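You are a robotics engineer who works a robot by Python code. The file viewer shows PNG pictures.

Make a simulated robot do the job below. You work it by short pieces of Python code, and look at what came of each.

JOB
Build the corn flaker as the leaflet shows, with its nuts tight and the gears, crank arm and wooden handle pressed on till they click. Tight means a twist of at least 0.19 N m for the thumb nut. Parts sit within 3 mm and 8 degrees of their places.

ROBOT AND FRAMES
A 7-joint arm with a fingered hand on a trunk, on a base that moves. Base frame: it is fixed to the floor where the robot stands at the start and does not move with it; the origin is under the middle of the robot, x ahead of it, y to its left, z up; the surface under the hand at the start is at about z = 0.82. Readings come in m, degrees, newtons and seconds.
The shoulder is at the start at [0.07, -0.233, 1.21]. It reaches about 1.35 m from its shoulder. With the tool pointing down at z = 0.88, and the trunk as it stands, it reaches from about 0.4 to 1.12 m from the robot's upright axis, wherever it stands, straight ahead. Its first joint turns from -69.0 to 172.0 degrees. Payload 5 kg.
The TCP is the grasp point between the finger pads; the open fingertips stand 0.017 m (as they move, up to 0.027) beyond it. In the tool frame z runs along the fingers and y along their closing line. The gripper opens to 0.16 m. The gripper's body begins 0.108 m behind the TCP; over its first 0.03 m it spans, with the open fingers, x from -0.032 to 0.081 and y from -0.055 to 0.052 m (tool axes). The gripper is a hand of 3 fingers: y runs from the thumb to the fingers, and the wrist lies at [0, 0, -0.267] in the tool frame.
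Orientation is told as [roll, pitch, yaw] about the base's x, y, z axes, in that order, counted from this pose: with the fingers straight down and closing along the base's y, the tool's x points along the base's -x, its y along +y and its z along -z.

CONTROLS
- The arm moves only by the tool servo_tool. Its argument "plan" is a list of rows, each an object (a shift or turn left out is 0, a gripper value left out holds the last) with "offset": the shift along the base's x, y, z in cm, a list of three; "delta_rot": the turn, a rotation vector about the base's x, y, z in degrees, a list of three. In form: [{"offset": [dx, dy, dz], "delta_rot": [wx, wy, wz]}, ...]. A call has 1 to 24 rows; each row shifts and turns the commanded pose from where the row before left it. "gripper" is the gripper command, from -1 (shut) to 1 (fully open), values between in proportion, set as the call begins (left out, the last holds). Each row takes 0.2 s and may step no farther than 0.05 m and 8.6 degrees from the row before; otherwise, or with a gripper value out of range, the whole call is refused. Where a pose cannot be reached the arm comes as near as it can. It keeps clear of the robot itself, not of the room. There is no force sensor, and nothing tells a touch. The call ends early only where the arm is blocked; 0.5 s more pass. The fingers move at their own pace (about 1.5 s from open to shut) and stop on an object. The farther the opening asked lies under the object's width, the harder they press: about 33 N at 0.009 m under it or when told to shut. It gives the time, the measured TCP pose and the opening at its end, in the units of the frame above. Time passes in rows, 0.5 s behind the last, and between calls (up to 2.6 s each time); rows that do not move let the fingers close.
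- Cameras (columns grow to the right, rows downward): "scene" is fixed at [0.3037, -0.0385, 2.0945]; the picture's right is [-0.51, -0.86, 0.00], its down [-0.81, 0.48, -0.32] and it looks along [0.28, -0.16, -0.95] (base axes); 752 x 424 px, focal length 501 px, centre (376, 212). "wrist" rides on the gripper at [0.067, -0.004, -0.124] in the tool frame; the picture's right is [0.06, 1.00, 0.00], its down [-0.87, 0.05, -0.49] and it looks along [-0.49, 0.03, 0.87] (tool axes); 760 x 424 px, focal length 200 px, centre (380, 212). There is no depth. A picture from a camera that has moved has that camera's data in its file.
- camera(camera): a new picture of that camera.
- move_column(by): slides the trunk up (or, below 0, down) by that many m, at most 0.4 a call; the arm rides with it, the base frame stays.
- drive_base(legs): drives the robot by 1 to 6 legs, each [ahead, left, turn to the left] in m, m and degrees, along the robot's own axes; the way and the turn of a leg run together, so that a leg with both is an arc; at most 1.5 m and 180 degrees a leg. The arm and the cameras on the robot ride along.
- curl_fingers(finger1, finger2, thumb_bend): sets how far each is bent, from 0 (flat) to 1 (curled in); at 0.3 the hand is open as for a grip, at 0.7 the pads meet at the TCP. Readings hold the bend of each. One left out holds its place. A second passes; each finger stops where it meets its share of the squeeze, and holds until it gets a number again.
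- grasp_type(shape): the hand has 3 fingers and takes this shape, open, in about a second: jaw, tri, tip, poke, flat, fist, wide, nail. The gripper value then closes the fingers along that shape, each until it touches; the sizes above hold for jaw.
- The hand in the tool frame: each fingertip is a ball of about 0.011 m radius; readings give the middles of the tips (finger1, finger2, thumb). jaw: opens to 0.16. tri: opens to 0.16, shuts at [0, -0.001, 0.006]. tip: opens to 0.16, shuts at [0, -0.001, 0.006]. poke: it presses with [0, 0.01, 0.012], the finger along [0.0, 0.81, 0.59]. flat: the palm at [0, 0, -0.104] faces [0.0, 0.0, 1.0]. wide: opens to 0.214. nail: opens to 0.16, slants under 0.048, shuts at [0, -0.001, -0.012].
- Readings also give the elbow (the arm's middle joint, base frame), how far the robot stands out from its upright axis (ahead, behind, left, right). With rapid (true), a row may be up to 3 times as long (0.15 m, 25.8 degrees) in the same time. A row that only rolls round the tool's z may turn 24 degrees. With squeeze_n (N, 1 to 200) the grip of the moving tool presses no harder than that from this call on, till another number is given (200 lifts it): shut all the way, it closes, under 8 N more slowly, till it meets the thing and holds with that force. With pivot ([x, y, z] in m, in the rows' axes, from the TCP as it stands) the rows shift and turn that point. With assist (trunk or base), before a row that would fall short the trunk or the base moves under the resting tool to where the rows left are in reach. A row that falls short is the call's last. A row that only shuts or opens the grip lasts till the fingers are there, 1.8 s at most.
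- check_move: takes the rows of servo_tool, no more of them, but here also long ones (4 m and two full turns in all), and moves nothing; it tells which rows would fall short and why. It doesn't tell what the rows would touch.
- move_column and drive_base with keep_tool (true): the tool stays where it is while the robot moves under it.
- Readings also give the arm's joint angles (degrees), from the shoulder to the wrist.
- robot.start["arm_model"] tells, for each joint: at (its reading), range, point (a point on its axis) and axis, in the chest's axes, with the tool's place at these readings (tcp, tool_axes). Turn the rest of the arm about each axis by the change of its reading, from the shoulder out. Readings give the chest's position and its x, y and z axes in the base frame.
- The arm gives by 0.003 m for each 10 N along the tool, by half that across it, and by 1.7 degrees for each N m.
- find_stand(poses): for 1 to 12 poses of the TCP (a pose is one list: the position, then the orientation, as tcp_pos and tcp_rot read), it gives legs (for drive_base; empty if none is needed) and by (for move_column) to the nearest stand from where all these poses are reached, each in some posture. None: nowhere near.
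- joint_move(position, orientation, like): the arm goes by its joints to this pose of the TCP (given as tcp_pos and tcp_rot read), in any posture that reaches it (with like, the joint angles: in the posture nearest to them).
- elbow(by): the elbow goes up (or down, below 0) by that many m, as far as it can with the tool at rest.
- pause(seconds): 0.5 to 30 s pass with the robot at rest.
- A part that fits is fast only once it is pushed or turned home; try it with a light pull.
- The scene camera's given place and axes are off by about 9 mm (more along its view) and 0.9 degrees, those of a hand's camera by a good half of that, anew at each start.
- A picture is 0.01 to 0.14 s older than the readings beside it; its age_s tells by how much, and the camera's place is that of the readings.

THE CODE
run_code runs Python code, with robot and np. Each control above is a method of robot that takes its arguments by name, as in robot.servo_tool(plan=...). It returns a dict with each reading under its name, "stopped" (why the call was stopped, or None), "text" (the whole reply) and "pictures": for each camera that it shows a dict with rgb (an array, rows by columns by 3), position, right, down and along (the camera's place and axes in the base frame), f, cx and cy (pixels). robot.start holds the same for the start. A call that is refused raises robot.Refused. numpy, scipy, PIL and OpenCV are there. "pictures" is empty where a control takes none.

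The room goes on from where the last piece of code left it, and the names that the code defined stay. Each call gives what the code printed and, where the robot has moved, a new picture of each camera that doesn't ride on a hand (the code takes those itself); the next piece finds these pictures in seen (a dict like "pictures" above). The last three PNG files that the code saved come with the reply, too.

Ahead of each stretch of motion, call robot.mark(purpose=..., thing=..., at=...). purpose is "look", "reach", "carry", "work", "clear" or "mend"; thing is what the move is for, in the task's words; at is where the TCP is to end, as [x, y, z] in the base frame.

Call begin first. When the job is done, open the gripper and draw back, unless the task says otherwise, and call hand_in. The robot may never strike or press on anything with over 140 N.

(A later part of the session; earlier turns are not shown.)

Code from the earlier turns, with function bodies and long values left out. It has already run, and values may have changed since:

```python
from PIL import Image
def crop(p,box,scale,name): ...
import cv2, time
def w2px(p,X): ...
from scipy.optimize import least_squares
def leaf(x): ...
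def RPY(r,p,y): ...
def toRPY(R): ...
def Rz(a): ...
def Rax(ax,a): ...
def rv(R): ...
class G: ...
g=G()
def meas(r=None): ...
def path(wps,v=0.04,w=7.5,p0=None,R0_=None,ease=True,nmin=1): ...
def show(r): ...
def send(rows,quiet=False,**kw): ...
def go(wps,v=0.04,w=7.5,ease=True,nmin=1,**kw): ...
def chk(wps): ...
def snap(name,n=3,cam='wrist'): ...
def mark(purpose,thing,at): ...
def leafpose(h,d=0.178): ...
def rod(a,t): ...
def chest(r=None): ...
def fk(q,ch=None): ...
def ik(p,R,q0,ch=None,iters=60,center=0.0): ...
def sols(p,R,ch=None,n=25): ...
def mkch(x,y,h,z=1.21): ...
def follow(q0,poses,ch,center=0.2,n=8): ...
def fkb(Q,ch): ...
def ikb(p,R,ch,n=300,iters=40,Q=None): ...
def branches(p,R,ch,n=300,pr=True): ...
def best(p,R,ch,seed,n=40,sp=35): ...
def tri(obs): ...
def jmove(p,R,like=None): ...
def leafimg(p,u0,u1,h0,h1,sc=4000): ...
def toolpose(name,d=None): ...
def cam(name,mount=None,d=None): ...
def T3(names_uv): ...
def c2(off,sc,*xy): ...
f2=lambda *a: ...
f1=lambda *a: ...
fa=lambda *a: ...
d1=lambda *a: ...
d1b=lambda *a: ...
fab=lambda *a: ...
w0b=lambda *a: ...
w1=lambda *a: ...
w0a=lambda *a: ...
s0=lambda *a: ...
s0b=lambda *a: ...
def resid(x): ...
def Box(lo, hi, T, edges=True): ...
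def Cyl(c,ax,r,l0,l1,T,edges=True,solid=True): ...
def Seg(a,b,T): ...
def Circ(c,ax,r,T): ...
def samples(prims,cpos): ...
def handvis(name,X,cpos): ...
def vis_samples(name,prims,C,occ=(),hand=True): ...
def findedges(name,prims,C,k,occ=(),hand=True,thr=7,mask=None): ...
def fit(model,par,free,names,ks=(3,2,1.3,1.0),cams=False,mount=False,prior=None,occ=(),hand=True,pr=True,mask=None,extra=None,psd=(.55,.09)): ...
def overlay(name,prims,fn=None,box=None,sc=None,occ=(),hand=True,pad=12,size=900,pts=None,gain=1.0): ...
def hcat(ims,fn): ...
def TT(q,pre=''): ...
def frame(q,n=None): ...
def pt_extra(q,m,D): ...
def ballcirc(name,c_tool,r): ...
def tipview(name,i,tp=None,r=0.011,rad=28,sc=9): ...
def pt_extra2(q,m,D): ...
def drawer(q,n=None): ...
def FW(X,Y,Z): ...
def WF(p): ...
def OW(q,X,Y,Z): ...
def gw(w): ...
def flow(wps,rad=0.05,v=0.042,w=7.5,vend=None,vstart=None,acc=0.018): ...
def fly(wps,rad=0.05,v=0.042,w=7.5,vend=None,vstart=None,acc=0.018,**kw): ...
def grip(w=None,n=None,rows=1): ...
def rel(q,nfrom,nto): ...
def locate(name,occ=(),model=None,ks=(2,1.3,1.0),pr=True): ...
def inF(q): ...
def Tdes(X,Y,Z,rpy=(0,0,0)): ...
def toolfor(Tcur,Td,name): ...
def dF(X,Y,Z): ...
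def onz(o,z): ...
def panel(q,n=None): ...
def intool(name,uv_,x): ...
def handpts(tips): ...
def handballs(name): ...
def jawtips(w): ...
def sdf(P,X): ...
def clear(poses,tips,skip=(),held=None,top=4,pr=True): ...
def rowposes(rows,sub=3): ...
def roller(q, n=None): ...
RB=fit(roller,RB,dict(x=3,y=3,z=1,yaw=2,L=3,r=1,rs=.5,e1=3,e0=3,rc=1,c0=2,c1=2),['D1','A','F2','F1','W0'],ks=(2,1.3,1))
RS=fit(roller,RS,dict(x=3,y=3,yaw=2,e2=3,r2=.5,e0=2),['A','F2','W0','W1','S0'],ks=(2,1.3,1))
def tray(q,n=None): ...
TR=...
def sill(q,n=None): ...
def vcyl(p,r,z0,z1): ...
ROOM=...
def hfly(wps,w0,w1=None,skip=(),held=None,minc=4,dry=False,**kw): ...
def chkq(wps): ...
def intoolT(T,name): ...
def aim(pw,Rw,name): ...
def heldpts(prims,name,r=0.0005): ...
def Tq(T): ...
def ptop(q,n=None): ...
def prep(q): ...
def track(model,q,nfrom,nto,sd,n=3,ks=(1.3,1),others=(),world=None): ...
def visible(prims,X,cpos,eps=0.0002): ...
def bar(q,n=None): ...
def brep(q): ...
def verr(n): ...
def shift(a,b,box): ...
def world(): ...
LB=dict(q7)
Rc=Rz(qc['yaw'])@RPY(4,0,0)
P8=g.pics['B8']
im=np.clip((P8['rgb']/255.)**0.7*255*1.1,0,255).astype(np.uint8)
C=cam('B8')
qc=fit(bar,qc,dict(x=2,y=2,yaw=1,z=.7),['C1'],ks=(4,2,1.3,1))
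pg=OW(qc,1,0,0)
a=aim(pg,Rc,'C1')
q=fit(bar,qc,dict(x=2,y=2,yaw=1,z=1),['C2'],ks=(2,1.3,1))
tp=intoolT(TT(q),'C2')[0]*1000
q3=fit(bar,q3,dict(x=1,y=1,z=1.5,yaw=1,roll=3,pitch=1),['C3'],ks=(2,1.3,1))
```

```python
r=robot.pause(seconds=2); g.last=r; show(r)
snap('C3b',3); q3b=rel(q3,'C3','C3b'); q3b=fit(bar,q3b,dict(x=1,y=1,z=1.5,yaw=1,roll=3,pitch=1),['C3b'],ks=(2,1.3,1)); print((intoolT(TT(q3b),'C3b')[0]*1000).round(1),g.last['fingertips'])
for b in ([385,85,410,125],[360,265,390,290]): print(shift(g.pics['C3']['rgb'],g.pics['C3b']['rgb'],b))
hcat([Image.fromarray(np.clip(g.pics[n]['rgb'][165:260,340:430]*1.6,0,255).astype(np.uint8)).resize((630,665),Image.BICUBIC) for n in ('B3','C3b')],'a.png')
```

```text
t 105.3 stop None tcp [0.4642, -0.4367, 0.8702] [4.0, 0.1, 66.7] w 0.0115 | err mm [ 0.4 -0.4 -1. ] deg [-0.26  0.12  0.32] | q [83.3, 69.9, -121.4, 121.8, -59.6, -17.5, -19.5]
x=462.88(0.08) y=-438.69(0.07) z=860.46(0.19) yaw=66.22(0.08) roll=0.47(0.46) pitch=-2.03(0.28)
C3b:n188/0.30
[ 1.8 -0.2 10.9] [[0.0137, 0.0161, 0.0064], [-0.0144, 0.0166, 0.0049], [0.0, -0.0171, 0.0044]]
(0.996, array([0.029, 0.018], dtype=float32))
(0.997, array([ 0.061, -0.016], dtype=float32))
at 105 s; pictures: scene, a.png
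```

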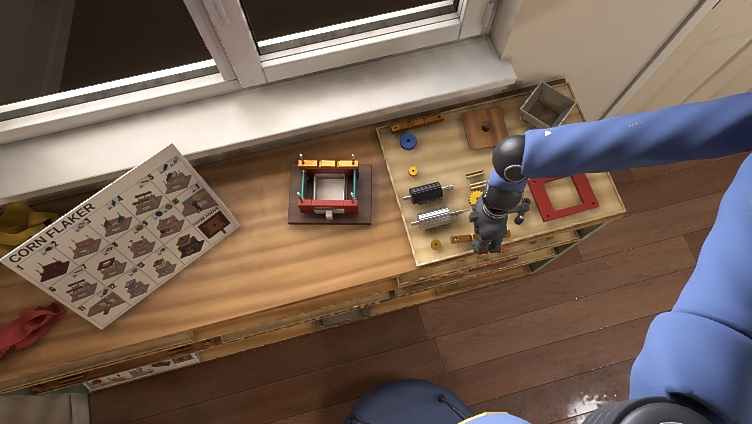

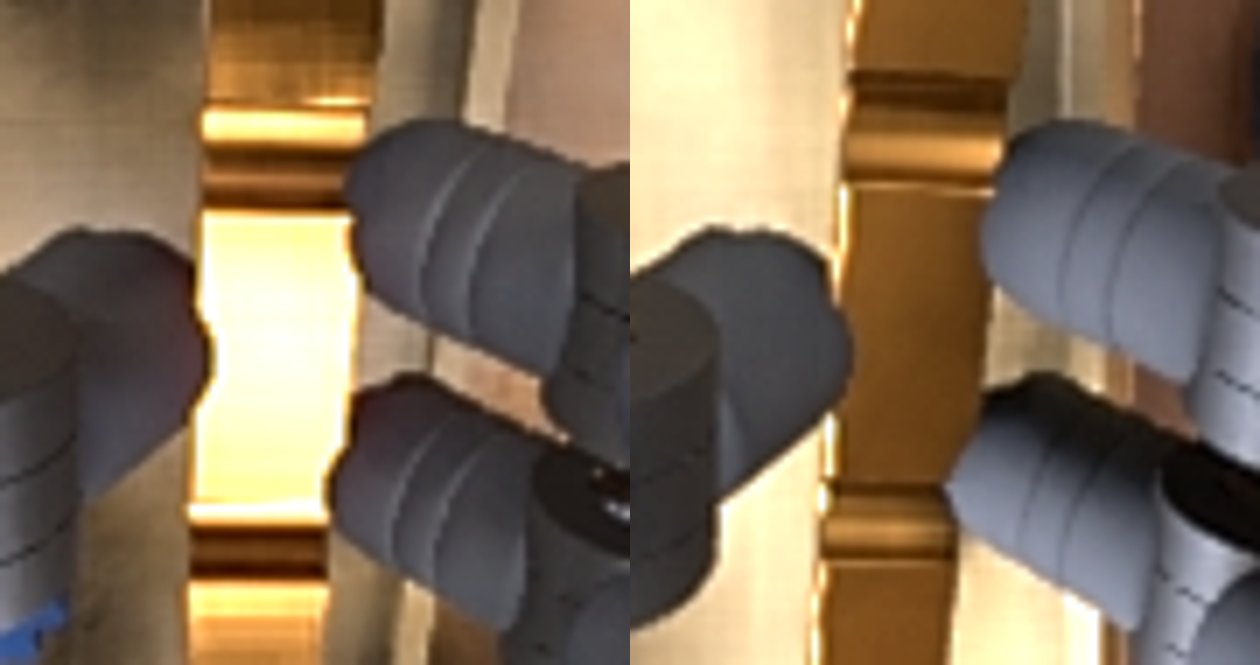

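```python
def ptrack(q,na,nb,pts,rad=7,sd=dict(x=1,y=1,z=1,roll=1,pitch=1.5,yaw=1),pr=True):
    Ca,Cb=cam(na),cam(nb); qb=rel(q,na,nb); obs=[]
    ga=cv2.cvtColor(Ca['rgb'],cv2.COLOR_RGB2GRAY).astype(np.float32); gb=cv2.cvtColor(Cb['rgb'],cv2.COLOR_RGB2GRAY).astype(np.float32)
    for P in pts:
        ua=w2px(Ca,OW(q,*P)); ub=w2px(Cb,OW(qb,*P)); A_=cv2.getRectSubPix(ga,(2*rad+1,2*rad+1),tuple(ua-0.5)); M=np.float32([[1,0,ub[0]-0.5-rad],[0,1,ub[1]-0.5-rad]])
        try: cc,M=cv2.findTransformECC(A_,gb,M,cv2.MOTION_TRANSLATION,(3,100,1e-5),None,1)
        except Exception: continue
        u=M[:,2]+rad+0.5
        if pr: print(P,round(cc,3),(u-ub).round(2))
        if cc>0.85: obs.append((P,u))
    ks=list(sd); x0=np.array([qb[k] for k in ks]); s_=np.array([sd[k] for k in ks])
    def f(x):
        qq=dict(qb); qq.update(zip(ks,x)); return np.r_[np.concatenate([(w2px(Cb,OW(qq,*P))-u)/0.2 for P,u in obs]),(x-x0)/s_]
    x=least_squares(f,x0,loss='soft_l1').x; qb.update(zip(ks,x))
    if pr: print(dict(zip(ks,(x-x0).round(2))))
    return qb
qq=ptrack(q,'C2','C3b',[(-76,-7.8,8.35),(-76,7.8,8.35),(-64,0,8.35),(-23,0,8.35),(23,0,8.35),(64,0,8.35)]); print({k:round(qq[k],2) for k in ('x','y','z','roll','pitch','yaw')})
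hcat([Image.fromarray(np.clip(g.pics[n]['rgb'][70:300,350:420]*1.5,0,255).astype(np.uint8)).resize((280,920),Image.BICUBIC) for n in ('C2','C3b')],'a.png')
```

```text
(-76, -7.8, 8.35) 0.929 [1.82 0.14]
(-76, 7.8, 8.35) 0.81 [ -3.57 -16.56]
(-23, 0, 8.35) 0.996 [2.66 0.95]
(23, 0, 8.35) 0.946 [-0.95  1.09]
{'x': np.float64(0.29), 'y': np.float64(0.03), 'z': np.float64(1.21), 'roll': np.float64(0.05), 'pitch': np.float64(0.11), 'yaw': np.float64(-0.91)}
{'x': np.float64(464.19), 'y': np.float64(-438.89), 'z': np.float64(860.89), 'roll': np.float64(-0.08), 'pitch': np.float64(-0.05), 'yaw': np.float64(65.73)}
at 105 s; pictures: a.png
```

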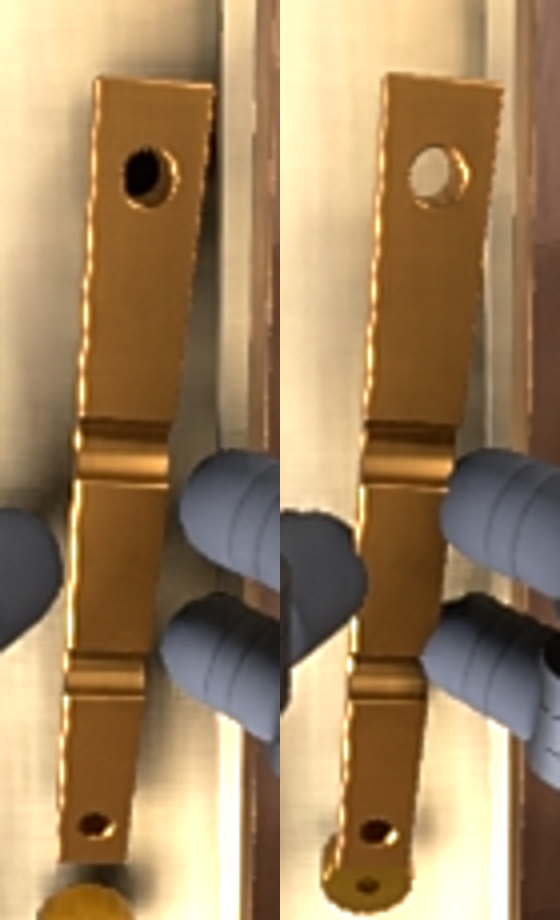

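```python
def bar(q,n=None):
    T=TT(q); L=q['L']/2;W=q['W']/2;H=q['H']/2
    P=[Box([-L,-W,-H],[L,W,H],T)]; P[0]['holes']=[(s*q['hs'],0,q['hr']) for s in (-1,1)]
    for s in (-1,1):
        P.append(Circ([s*q['hs'],0,H-0.5],2,q['hr'],T)); P.append(Circ([s*q['hs'],0,-H+0.5],2,q['hr'],T))
    return P
q3=fit(bar,qq,dict(x=1,y=1,z=.3,yaw=1,roll=3,pitch=.15),['C3b'],ks=(2,1.3,.8)); print((intoolT(TT(q3),'C3b')[0]*1000).round(1))
del ROOM['barC']
def track(model,q,nfrom,nto,sd,n=3,ks=(1.3,1),lks=(4,2.5,1.3,1)):
    snap(nto,n); q2=rel(q,nfrom,nto); locate(nto,occ=list(model(q2)),pr=False,model=world(),ks=lks); q2=rel(q,nfrom,nto)
    return fit(model,q2,sd,[nto],ks=ks,occ=world(),pr=False)
p_,R_=toolfor(TT(q3),Tdes(-50.07+0.9,0.6,129+6+8.35,(0,0,90)),'C3b'); print(toRPY(R_))
hfly([(g.p+[0.01,0.01,0.075],None),(p_+dF(-60,-70,25),R_),(p_+[0,0,0.025],R_),(p_,R_)],g.last['fingertips'],held=heldpts(bar(q3),'C3b'),rad=[0.05,0.05,0.02,0],v=0.035,acc=0.012)
bsd=dict(x=.4,y=.4,z=0.2,yaw=.4,roll=1.0,pitch=0.15)
q4=track(bar,q3,'C3b','C4',bsd,ks=(1.3,1,.8)); brep(q4); print(verr('C4'))
hcat([overlay('C4',bar(q4)+world(),box=[260,50,460,300],size=900),overlay('C4',bar(q4)+world(),box=[362,90,412,140],size=500,gain=1.5),overlay('C4',bar(q4)+world(),box=[350,252,400,302],size=500,gain=1.5)],'a.png')
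```

```text
x=463.39(0.07) y=-438.99(0.07) z=861.04(0.25) yaw=66.03(0.07) roll=0.72(0.45) pitch=-0.12(0.14)
C3b:n134/0.30
[ 1.9 -0.8 10.3]
[ 3.27943438 -0.06357521 59.2096587 ]
clear: [(np.float64(6.7), 'frame', np.int64(47), [67, -8, 18]), (np.float64(23.9), 'rim', np.int64(0), [78, 6, 19]), (np.float64(25.8), 'nut4', np.int64(0), [-74, 1, 18]), (np.float64(27.3), 'trayfloor', np.int64(0), [78, -7, 19])]
t 108.9 stop None tcp [0.7302, -0.1409, 0.9936] [3.3, -0.1, 59.1] w 0.0116 | err mm [ 0.2  1.4 -1.7] deg [ 0.04 -0.   -0.11] | q [91.4, 32.7, -110.3, 101.4, -70.1, 0.3, 9.0]
pose (array([-50.15,   1.73, 140.8 ]), array([-0.18, -0.51, 89.74])) hole bottoms [array([-50.42, -62.29, 131.88]), array([-49.83,  65.9 , 133.02])]
(array([-0.3 ,  0.46, -2.51]), array([ 0.07, -0.18, -0.13]))
at 109 s; pictures: scene, a.png
```

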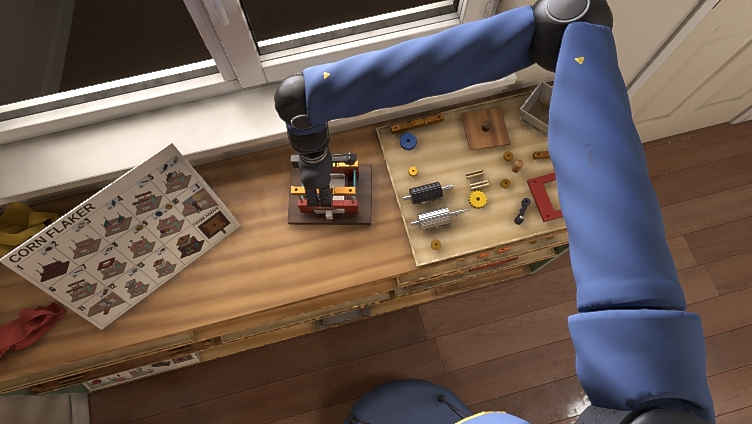

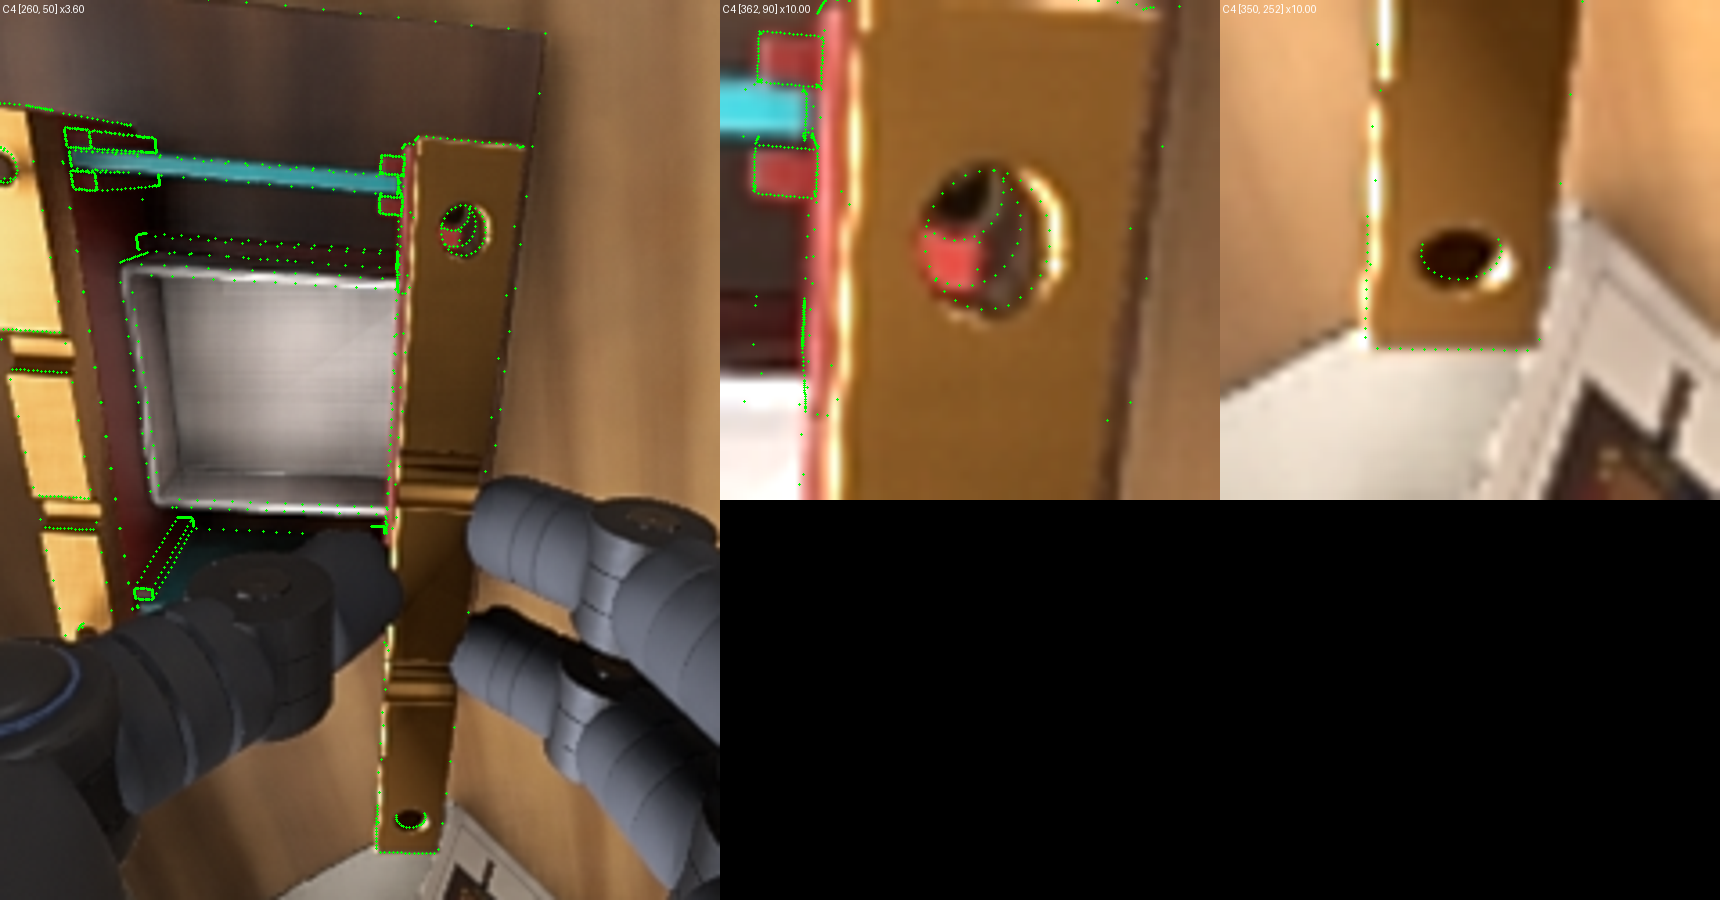

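```python
go([toolfor(TT(q4),Tdes(-50.07,0,129+2.5+8.35,(0,-0.25,90)),'C4')],v=0.003)
q5=track(bar,q4,'C4','C5',bsd,ks=(1.3,1,.8)); brep(q5); print(verr('C5'))
hcat([overlay('C5',bar(q5)+world(),box=[362,90,412,140],size=400,gain=1.5),overlay('C5',bar(q5)+world(),box=[350,252,400,302],size=400,gain=1.5)],'a.png')
```

```text
t 109.4 stop None tcp [0.7286, -0.1428, 0.9928] [3.3, 0.3, 59.7] w 0.0116 | err mm [-0.6  1.  -1.6] deg [-0.17 -0.09  0.23] | q [91.6, 32.6, -110.4, 101.4, -70.4, 0.4, 8.5]
pose (array([-50.1 ,  -0.75, 141.16]), array([-6.000e-02, -9.000e-02,  9.021e+01])) hole bottoms [array([-49.86, -64.83, 132.71]), array([-50.33,  63.36, 132.9 ])]
(array([-0.37, -0.26, -1.23]), array([-0.13, -0.18,  0.13]))
at 109 s; pictures: scene, a.png
```

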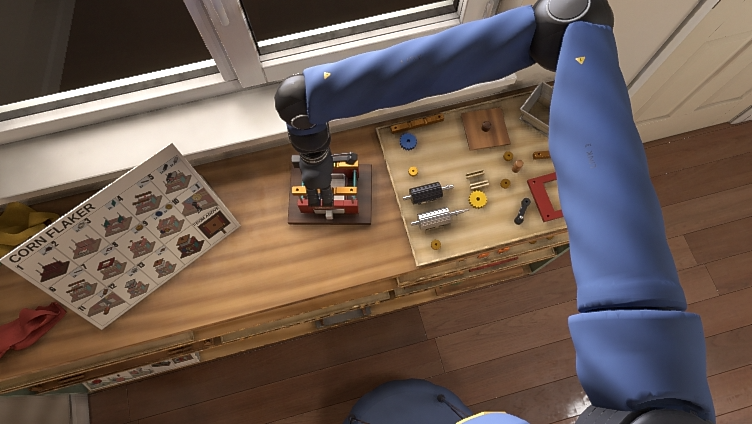

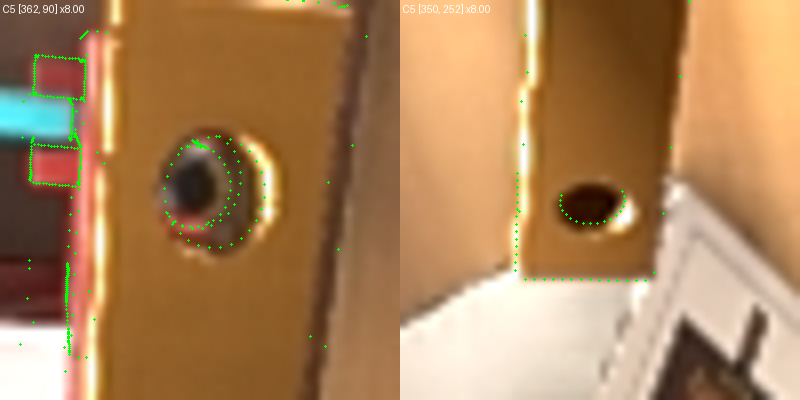

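```python
go([(g.p+dF(0,0.4,-2),None),(g.p+dF(0,0.4,-11),None)],v=0.003)
sd2=dict(x=.7,y=.7,z=1.5,yaw=.5,roll=2,pitch=1)
q6=track(bar,q5,'C5','C6',sd2,ks=(2,1.3,.8)); brep(q6); print((intoolT(TT(q5),'C5')[0]*1000).round(1),(intoolT(TT(q6),'C6')[0]*1000).round(1),verr('C6'))
zb=inF(q6)[0][2]-8.35
assert zb<126 and abs(inF(q6)[1][1])<1.3
go([(g.p+dF(0,0.2,-12),None),(g.p+dF(0,0.2,-(zb-61.2)-0.3),None)],v=[0.008,0.011])
q7=track(bar,q6,'C6','C7',sd2,ks=(2,1.3,.8)); brep(q7); print((intoolT(TT(q7),'C7')[0]*1000).round(1),verr('C7'))
hcat([overlay('C7',bar(q7)+world(),box=[260,50,460,300],size=900)],'a.png')
```

```text
t 110.7 stop None tcp [0.7302, -0.1439, 0.9811] [3.3, 0.3, 59.7] w 0.0115 | err mm [ 0.8 -0.4 -2.3] deg [-0.17 -0.09  0.23] | q [90.7, 32.5, -110.7, 100.9, -69.8, -0.2, 8.1]
pose (array([-50.08,  -1.2 , 130.14]), array([ 1.48, -0.34, 90.33])) hole bottoms [array([-49.92, -65.25, 121.41]), array([-50.66,  62.95, 122.18])]
[ 2.  -0.8 10.2] [ 2.  -0.5  9.7] (array([-0.04, -1.13, -1.76]), array([-0.06, -0.25,  0.08]))
t 112.4 stop None tcp [0.7297, -0.1436, 0.9225] [3.3, 0.2, 59.6] w 0.0115 | err mm [ 0.2 -0.3  0. ] deg [-0.09 -0.14  0.12] | q [87.5, 31.4, -112.8, 98.0, -66.3, -2.3, 6.2]
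pose (array([-50.44,  -0.74,  70.46]), array([ 1.57, -0.27, 90.56])) hole bottoms [array([-50.05, -64.79,  61.81]), array([-51.3 ,  63.4 ,  62.41])]
[ 1.9 -0.2 10.4] (array([-0.08, -0.97,  0.15]), array([0.08, 0.02, 0.11]))
at 112 s; pictures: scene, a.png
```

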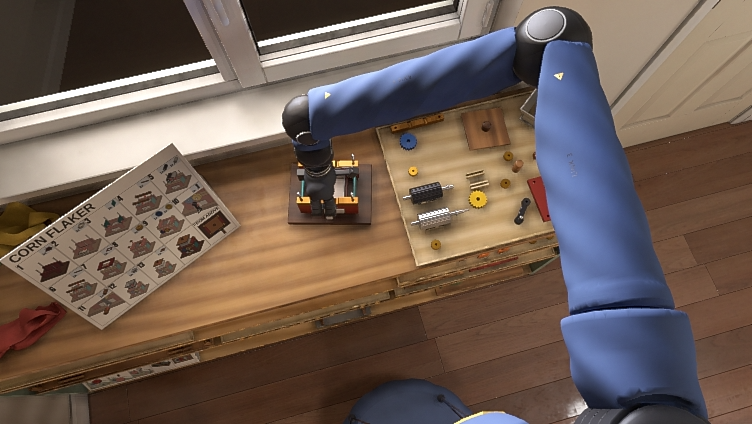

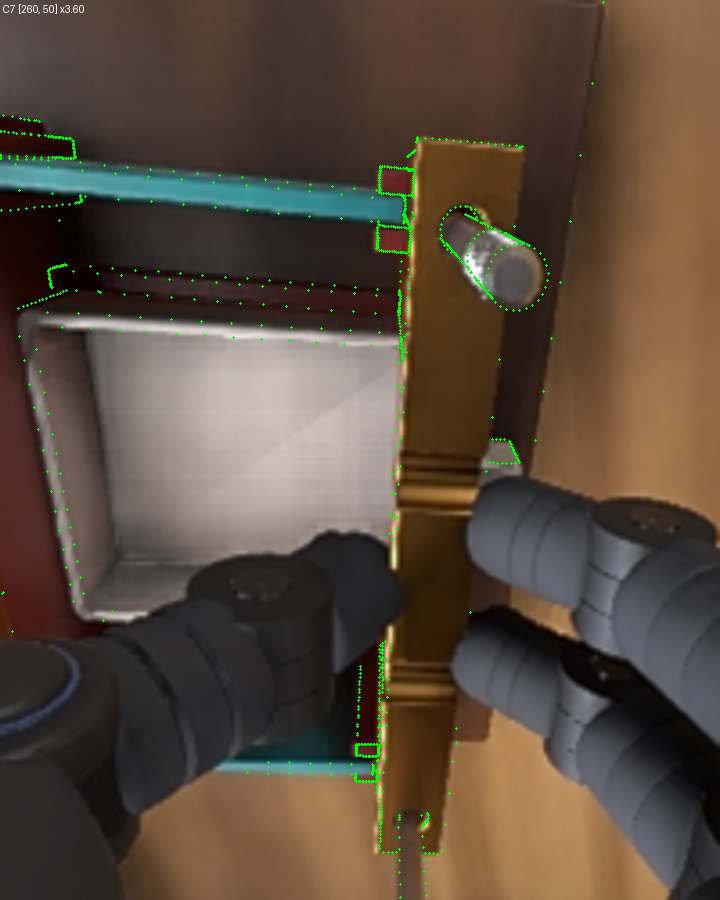

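```python
mark('clear','lower bearing bar',g.p+[0,0,0.07])
send([{'offset':[0,0,0.05]}],gripper=gw(0.03),quiet=True)
LF=dict(LB); LF.update(Tq(Tdes(-50.07,0,61.16+8.35,(0,0,90)))); ROOM['LF']=bar(LF); ROOM['LB']=bar(LB); g.placed=['LB','LF']
Rs=RPY(0,0,RS['yaw']); pg=OW(RS,-2,0,0)+[0,0,0.0045]+Rs@np.array([0,0.001,0])
mark('reach','silver roller',pg)
hfly([(FW(-55,0,125),None),(FW(-130,-40,135),None),(pg+[0,0,0.085],Rs),(pg+[0,0,0.045],Rs)],0.03,0.052,skip=['LF'],minc=3,rad=0.04,gripper=gw(0.052))
snap('R1',3); print(g.last['fingertips'])
RS.update(rs=4.0,e0=80,r2=2.8); RB.update(rs=4.0)
RS=fit(roller,RS,dict(x=2,y=2,yaw=1,z=.7,rs=.5,e0=2,e2=2,r2=.5,rc=.5,c0=1,c1=1,L=1,r=.3,e1=1),['R1','Q1','P1','F2'],ks=(2,1.3,1),cams=['Q1','P1'])
hcat([overlay('R1',roller(RS)+roller(RB),box=[220,20,500,300],size=1000)],'a.png')
```

```text
clear: [(np.float64(16.1), 'frame', np.int64(0), [0, -27, 5]), (np.float64(18.6), 'rollS', np.int64(32), [-15, 26, 6]), (np.float64(32.7), 'rollB', np.int64(32), [0, -27, 5]), (np.float64(38.7), 'drawer', np.int64(0), [0, -27, 5])]
clear: [(np.float64(13.5), 'frame', np.int64(10), [0, -43, -10]), (np.float64(24.9), 'rollB', np.int64(32), [0, -38, 5]), (np.float64(24.9), 'rollS', np.int64(32), [-15, 36, 6]), (np.float64(38.0), 'drawer', np.int64(0), [0, -38, 5])]
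t 116.2 stop None tcp [0.5653, -0.3682, 0.8981] [0.1, 0.0, 74.1] w 0.0509 | err mm [-0.2 -0.3 -2.1] deg [0.03 0.1  0.06] | q [87.7, 58.6, -120.4, 118.1, -61.3, -16.0, -18.2]
[[0.015, 0.0356, 0.0061], [-0.0156, 0.0369, 0.0066], [-0.0003, -0.0384, 0.0053]]
x=567.01(0.06) y=-366.17(0.09) yaw=74.04(0.05) z=850.51(0.14) rs=3.47(0.04) e0=79.70(0.11) e2=95.39(0.18) r2=2.09(0.05) rc=7.70(0.11) c0=59.63(0.12) c1=62.80(0.11) L=79.25(0.19) r=21.83(0.06) e1=62.30(0.29)
R1:n281/0.26 Q1:n236/0.32 P1:n221/0.26 F2:n246/0.33
   Q1 [ 0.65  0.34 -0.38  0.01 -0.03 -0.02]
   P1 [ 0.74 -0.41 -0.15 -0.01 -0.03 -0.03]
at 116 s; pictures: scene, a.png
```

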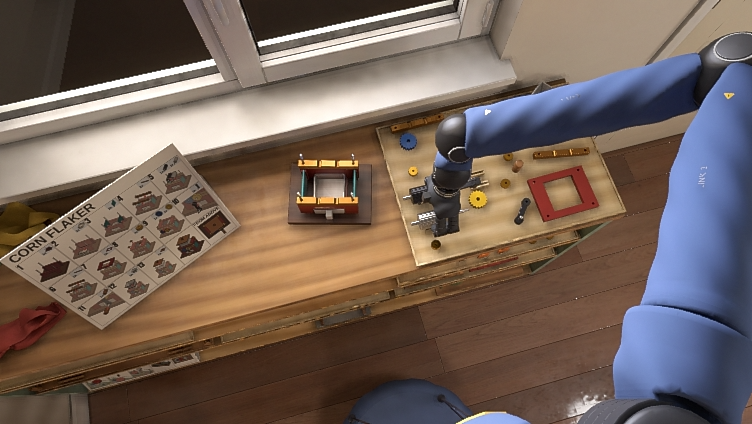

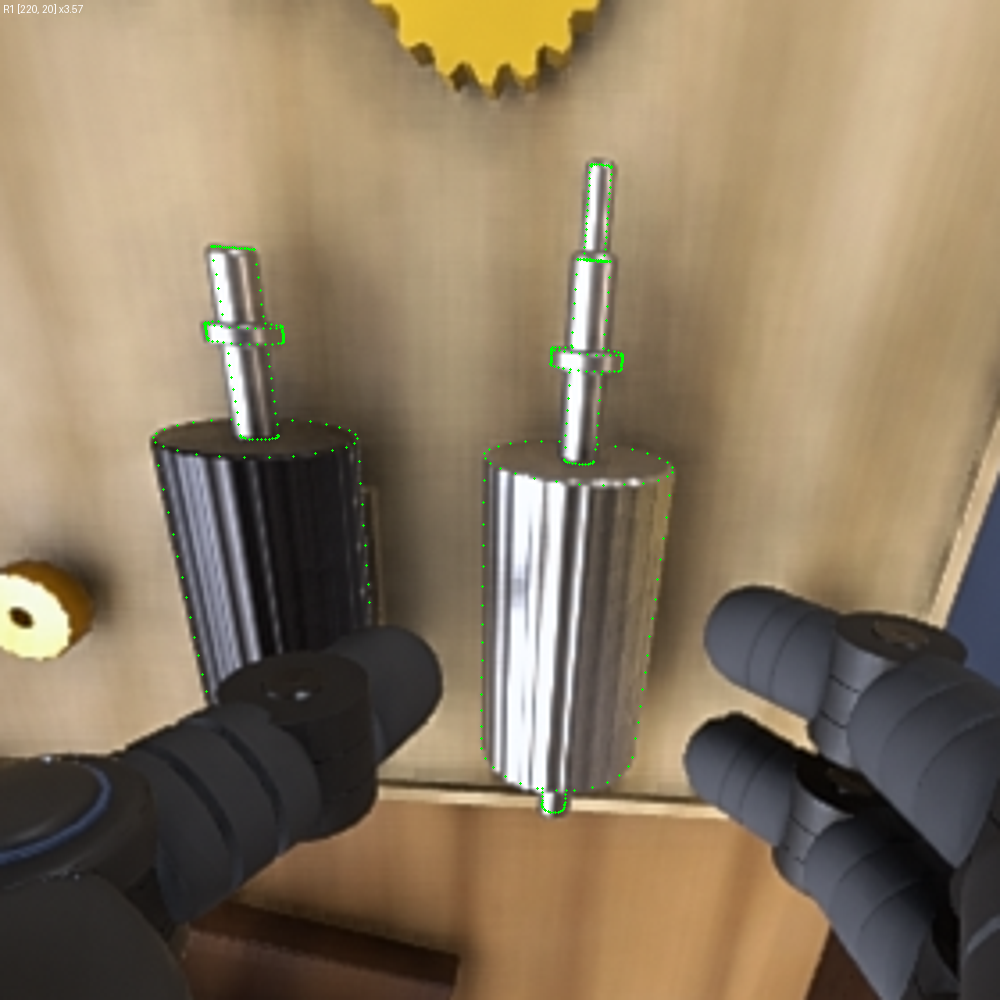

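```python
RS.update(rs=4.3,r2=2.7,e2=96,e0=80,r=21.6); RB.update(rs=4.3,r=21.6,e0=76.5,c0=59.6,c1=62.8,rc=7.7)
pg=OW(RS,-1.5,0,0)+[0,0,0.0043]+Rs@np.array([0,0.0012,0]); a=aim(pg,Rs,'R1')
rows,_,_=path([(a[0]+[0,0,0.02],a[1]),a],v=0.012); clear(rowposes(rows),g.last['fingertips']); send(rows)
grip(n=33)
mark('carry','silver roller',FW(0,-23,84))
go([(g.p+[0,0,0.03],None)],v=0.012)
snap('R2',3); q2=dict(RS); q2['z']=toolpose('R2')[0][2]*1000-4.3; q2.update(roll=0,pitch=0)
q2=fit(roller,q2,dict(x=2,y=2,z=1.5,yaw=1,pitch=1),['R2'],ks=(3,2,1.3,1)); print((intoolT(TT(q2),'R2')[0]*1000).round(1))
hcat([overlay('R2',roller(q2),box=[300,20,470,300],size=800)],'a.png')
```

```text
clear: [(np.float64(1.4), 'rollB', np.int64(14), [0, -42, -5]), (np.float64(4.2), 'rollS', np.int64(14), [15, 36, 6]), (np.float64(4.6), 'nut4', np.int64(14), [-16, 40, 2]), (np.float64(8.4), 'trayfloor', np.int64(14), [-16, 37, 7])]
t 117.5 stop None tcp [0.5657, -0.3681, 0.8544] [0.1, 0.0, 74.0] w 0.0509 | err mm [-0.  -1.2 -1.7] deg [0.14 0.18 0.04] | q [83.6, 57.2, -120.6, 114.9, -57.9, -17.8, -20.5]
t 118.7 stop None tcp [0.5659, -0.368, 0.8539] [0.0, -0.1, 74.0] w 0.0395 | err mm [ 0.2 -1.1 -2.2] deg [0.2  0.05 0.04] | q [83.6, 57.2, -120.6, 114.9, -57.8, -17.9, -20.5]
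tips [[15.4, 30.6, 5.9], [-14.9, 29.5, 5.9], [0.7, -30.0, 4.7]] [0.61, 0.61, 0.6]
t 119.9 stop None tcp [0.5655, -0.3666, 0.8848] [0.2, 0.1, 74.0] w 0.0396 | err mm [-0.2  0.3 -1.3] deg [0.07 0.3  0.04] | q [85.5, 57.9, -119.9, 116.9, -60.6, -17.1, -18.7]
x=565.93(0.06) y=-365.20(0.06) z=880.65(0.16) yaw=74.28(0.05) pitch=-0.12(0.18)
R2:n245/0.35
[-2.5 -0.4  4.4]
at 120 s; pictures: scene, a.png
```

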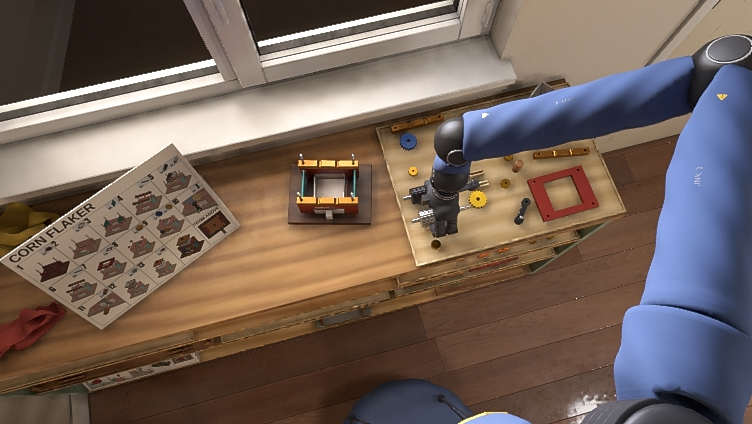

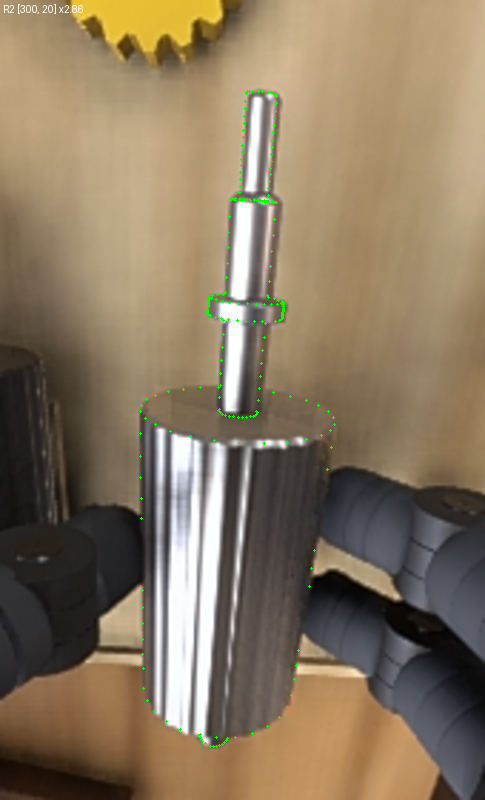

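```python
del ROOM['rollS']; ZA=61.16+16.7; NSY=23.1
q2['x']-=0.35; q2['y']+=0.1
p_,R_=toolfor(TT(q2),Tdes(-0.5+0.6,-NSY+0.6,ZA+16),'R2'); print(toRPY(R_))
hfly([(g.p+[0.01,0.02,0.10],None),(p_+dF(-50,-50,68),RPY(0,0,-5)),(p_+dF(0,0,62),R_),(p_,R_)],g.last['fingertips'],held=heldpts(roller(q2),'R2'),rad=[0.05,0.05,0.025,0],v=0.035,acc=0.012,minc=1.5)
rsd=dict(x=.3,y=.3,z=.3,yaw=.2,pitch=.2)
q3=track(roller,q2,'R2','R3',rsd); print(inF(q3),verr('R3'))
hcat([overlay('R3',roller(q3)+world(),box=[260,20,500,320],size=1000)],'a.png')
```

```text
[ -0.10759553   0.20105728 -31.4582407 ]
clear: [(np.float64(1.6), 'LB', np.int64(62), [-42, 5, 25]), (np.float64(2.7), 'LF', np.int64(62), [37, -14, 21]), (np.float64(11.9), 'frame', np.int64(62), [-42, 0, 26]), (np.float64(24.7), 'rollB', np.int64(0), [1, -30, 5])]
t 124.6 stop None tcp [0.7589, -0.19, 0.94] [-0.2, 0.4, -31.2] w 0.0396 | err mm [ 0.5 -1.6 -1.1] deg [0.02 0.22 0.26] | q [87.0, 34.6, -110.2, 96.4, -68.7, -4.8, 92.6]
(array([  1.73, -22.14,  94.24]), array([-0.23,  0.06,  0.36])) (array([ 1.32, -0.23, -0.8 ]), array([0.07, 0.03, 0.32]))
at 125 s; pictures: scene, a.png
```

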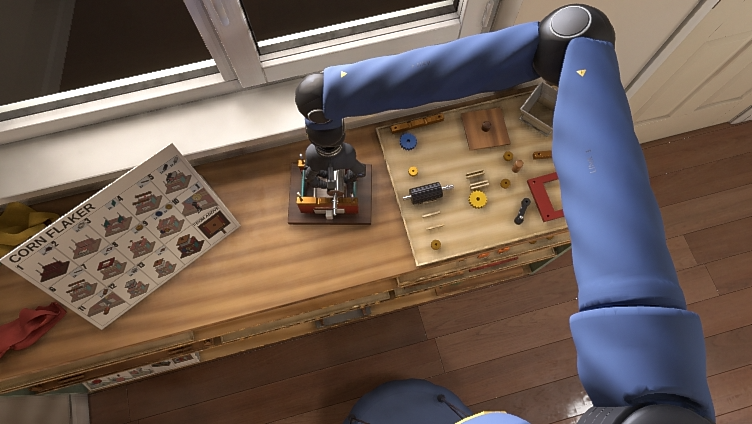

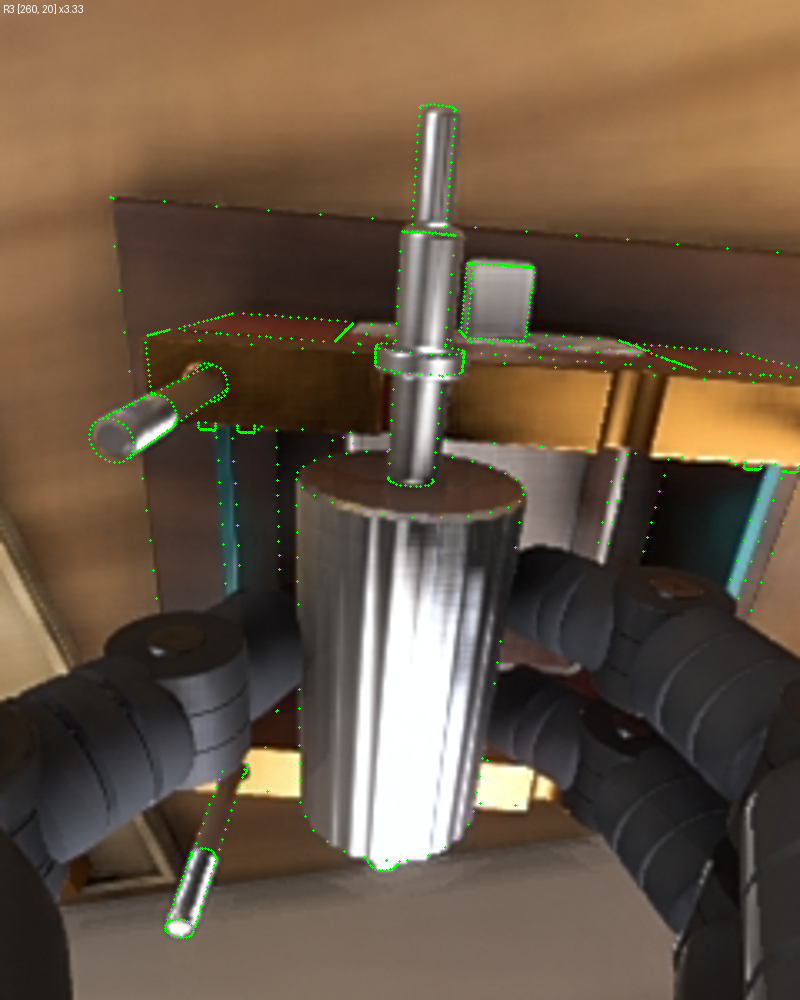

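```python
p_,R_=toolfor(TT(q3),Tdes(-0.4,-NSY,ZA+9),'R3')
go([(p_+[0,0,0.004],R_),(p_,R_)],v=0.004)
q4=track(roller,q3,'R3','R4',rsd); print(inF(q4),verr('R4'))
c,e=inF(q4); assert -2<c[0]<1.0 and abs(c[1]+NSY)<2
go([(g.p+dF((-0.2-c[0])*0.6,(-NSY-c[1])*0.6,-3),None),(g.p+dF((-0.2-c[0])*0.6,(-NSY-c[1])*0.6,ZA-c[2]-0.3),None)],v=0.004)
q5=track(roller,q4,'R4','R5',rsd); print(inF(q5),verr('R5'))
hcat([overlay('R5',roller(q5)+world(),box=[260,20,500,320],size=900)],'a.png')
```

```text
t 125.5 stop None tcp [0.7563, -0.1889, 0.9309] [-0.1, 0.5, -31.7] w 0.0396 | err mm [ 0.2 -0.8 -2.8] deg [-0.    0.42  0.12] | q [86.8, 34.6, -110.9, 96.6, -67.9, -5.0, 93.2]
(array([ -1.28, -24.17,  86.05]), array([-0.25,  0.13, -0.2 ])) (array([ 0.36, -1.22, -1.69]), array([-0.1 ,  0.24,  0.13]))
t 126.4 stop None tcp [0.7567, -0.1879, 0.9245] [-0.1, 0.4, -31.6] w 0.0396 | err mm [-0.3 -0.  -0.7] deg [-0.06  0.34  0.22] | q [86.3, 34.4, -110.9, 96.0, -67.5, -5.4, 92.8]
(array([ -0.59, -23.62,  79.15]), array([-0.22,  0.12,  0.05])) (array([ 0.37, -1.35, -0.31]), array([-0.1 ,  0.18,  0.27]))
at 126 s; pictures: scene, a.png
```

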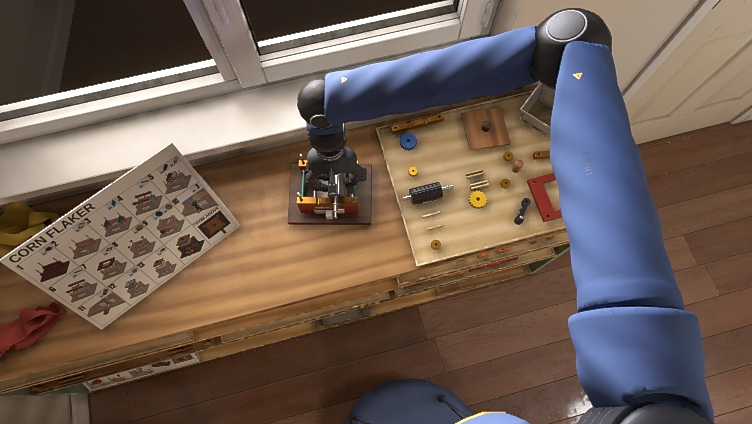

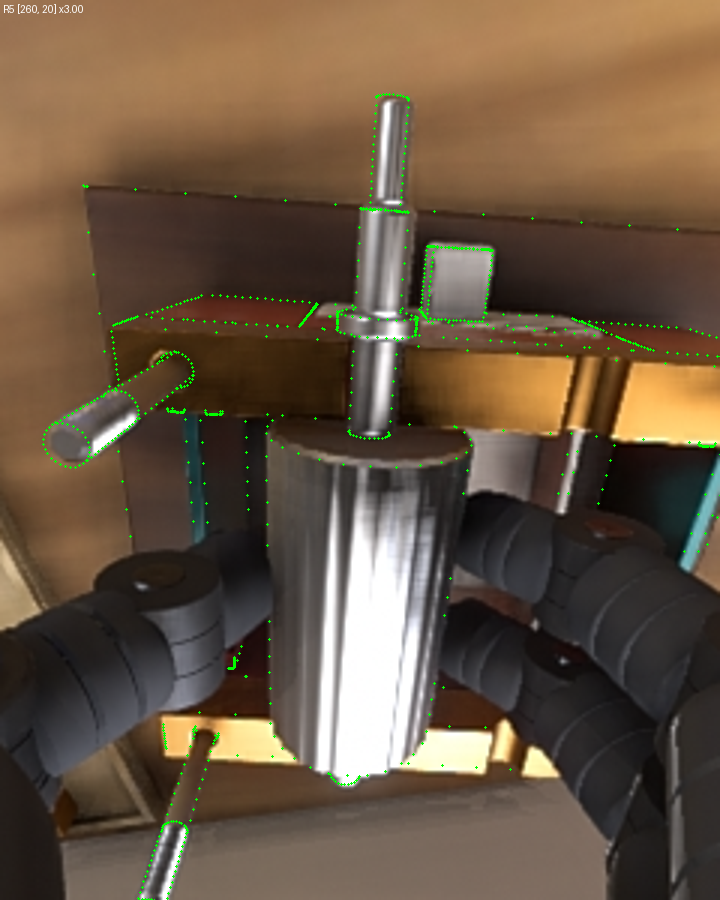

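```python
go([(g.p+[0,0,-0.001],None)],quiet=True)
mark('clear','silver roller',g.p+[0,0,0.08])
send([{'offset':[0,0,0]}],gripper=gw(0.052),quiet=True)
PS=dict(RS); PS.update(Tq(Tdes(-0.5,-NSY,ZA))); ROOM['RS']=roller(PS)
hfly([(FW(0,-20,160),None)],0.052,skip=['RS'],minc=1)
snap('R6',3); locate('R6',model=world(),occ=ROOM['RS'],ks=(4,2.5,1.3,1),pr=False)
q6=fit(roller,PS,dict(x=1.5,y=1.5,z=1.5,yaw=1,pitch=1),['R6'],ks=(2,1.3,1),occ=world()); print(inF(q6))
hcat([overlay('R6',roller(q6)+world(),box=[280,40,500,280],size=800)],'a.png')
g.placed=['LB','LF','RS']
Rb=Rz(RB['yaw']+90)@RPY(-1.7,0,0); pg=OW(RB,0,0,0)+[0,0,0.0197]+Rb@np.array([0,0.003,0])
print((Rb@np.array(jawtips(0.085)).T).T*1000+(pg-OW(RB,0,0,0))*1000)
mark('reach','black roller',pg)
mid=(FW(-60,-130,165),RPY(0,0,60))
hfly([mid,(pg+[0,0,0.085],Rb),(pg+[0,0,0.035],Rb)],0.052,0.087,rad=0.04,w=8.4,gripper=gw(0.087),dry=True)
```

```text
clear: [(np.float64(12.7), 'pR', np.int64(0), [0, -38, 5]), (np.float64(13.9), 'LF', np.int64(0), [15, 36, 6]), (np.float64(19.3), 'LB', np.int64(0), [-15, 36, 6]), (np.float64(21.2), 'frame', np.int64(0), [15, 36, 6])]
t 129.2 stop None tcp [0.7603, -0.1894, 1.0042] [0.1, 0.4, -31.7] w 0.051 | err mm [-0.5 -1.3  2.4] deg [0.11 0.23 0.12] | q [91.6, 35.8, -108.6, 99.7, -72.3, -1.6, 95.2]
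x=758.17(0.11) y=-190.02(0.09) z=920.62(0.36) yaw=-31.42(0.08) pitch=-0.71(0.36)
R6:n256/0.29
(array([ -1.26, -23.02,  78.82]), array([-0.  , -0.71, -0.28]))
[[ -0.28114587 -55.77251572  12.10303696]
 [-29.13476257 -47.55857612  12.10303696]
 [ 14.72999525  51.74297082  16.49459665]]
clear: [(np.float64(17.4), 'rollB', np.int64(80), [15, 36, 6]), (np.float64(18.7), 'frame', np.int64(22), [-15, 36, 6]), (np.float64(45.0), 'RS', np.int64(9), [15, 36, 6]), (np.float64(57.2), 'trayfloor', np.int64(80), [15, 36, 6])]
clear: [(np.float64(20.8), 'rollB', np.int64(80), [15, 52, 6]), (np.float64(26.6), 'frame', np.int64(22), [-15, 52, 6]), (np.float64(46.3), 'RS', np.int64(15), [-15, 52, 6]), (np.float64(56.8), 'trayfloor', np.int64(80), [15, 52, 6])]
not moved; rows 27
at 129 s; pictures: scene, a.png
```

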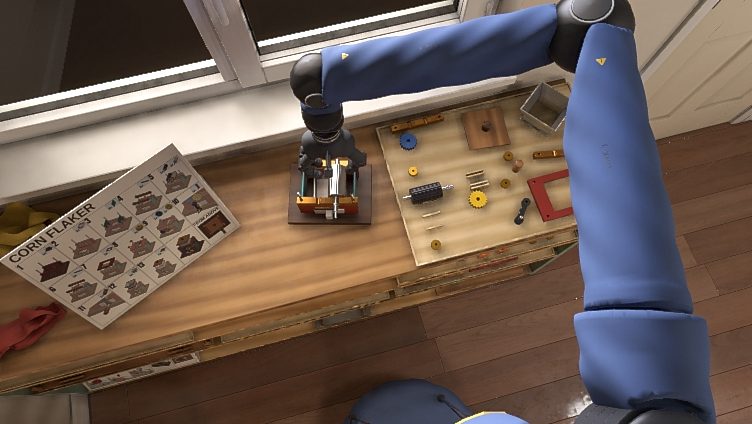

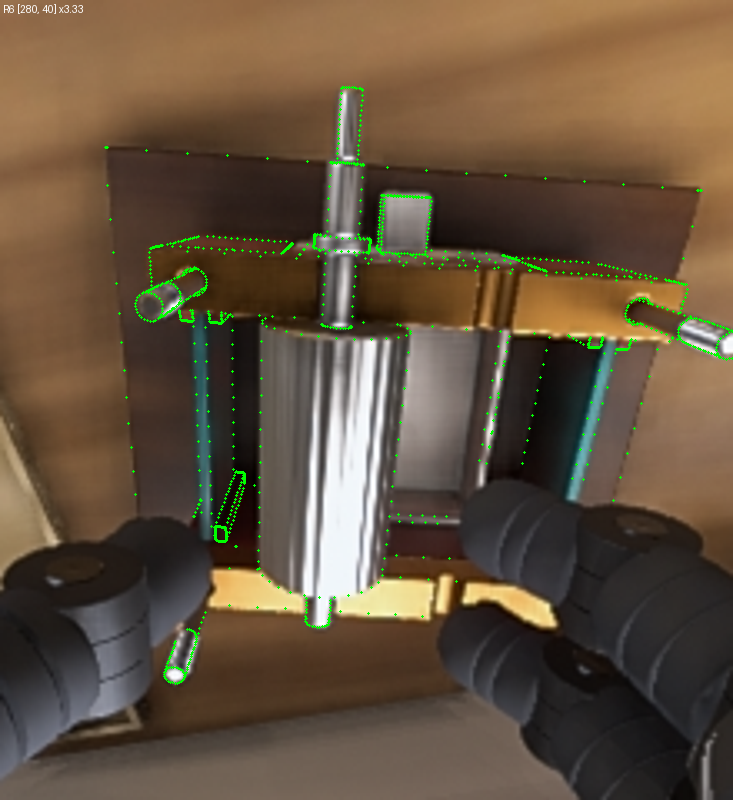

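```python
PS.update(Tq(Tdes(-1.0,-NSY,ZA))); ROOM['RS']=roller(PS)
hfly([mid,(pg+[0,0,0.085],Rb),(pg+[0,0,0.03],Rb)],0.052,0.087,rad=0.04,w=8.4,gripper=gw(0.087))
snap('K1',3); print(g.last['fingertips'])
RB=fit(roller,RB,dict(x=2,y=2,yaw=1,z=.7,r=.3,L=.5),['K1'],ks=(2,1.3,1))
hcat([overlay('K1',roller(RB),box=[240,100,520,300],size=1000)],'a.png')
```

```text
clear: [(np.float64(12.7), 'rollB', np.int64(80), [-15, 36, 6]), (np.float64(18.7), 'frame', np.int64(22), [-15, 36, 6]), (np.float64(45.0), 'RS', np.int64(9), [15, 36, 6]), (np.float64(52.2), 'trayfloor', np.int64(80), [15, 36, 6])]
clear: [(np.float64(16.8), 'rollB', np.int64(80), [-15, 52, 6]), (np.float64(26.7), 'frame', np.int64(22), [-15, 52, 6]), (np.float64(46.2), 'RS', np.int64(15), [-15, 52, 6]), (np.float64(51.8), 'trayfloor', np.int64(80), [15, 52, 6])]
t 135.5 stop None tcp [0.6359, -0.3916, 0.8997] [-1.7, -0.1, 164.1] w 0.0871 | err mm [-0.5 -2.1 -0.6] deg [ 0.03  0.1  -0.01] | q [89.7, 57.0, -121.2, 109.4, -58.6, -9.6, -114.6]
[[0.0151, 0.0542, 0.0057], [-0.0147, 0.0536, 0.0059], [-0.0001, -0.0552, 0.0047]]
x=637.55(0.20) y=-385.80(0.11) yaw=74.41(0.11) z=850.88(0.45) r=21.55(0.10) L=79.66(0.27)
K1:n132/0.25
at 135 s; pictures: scene, a.png
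```

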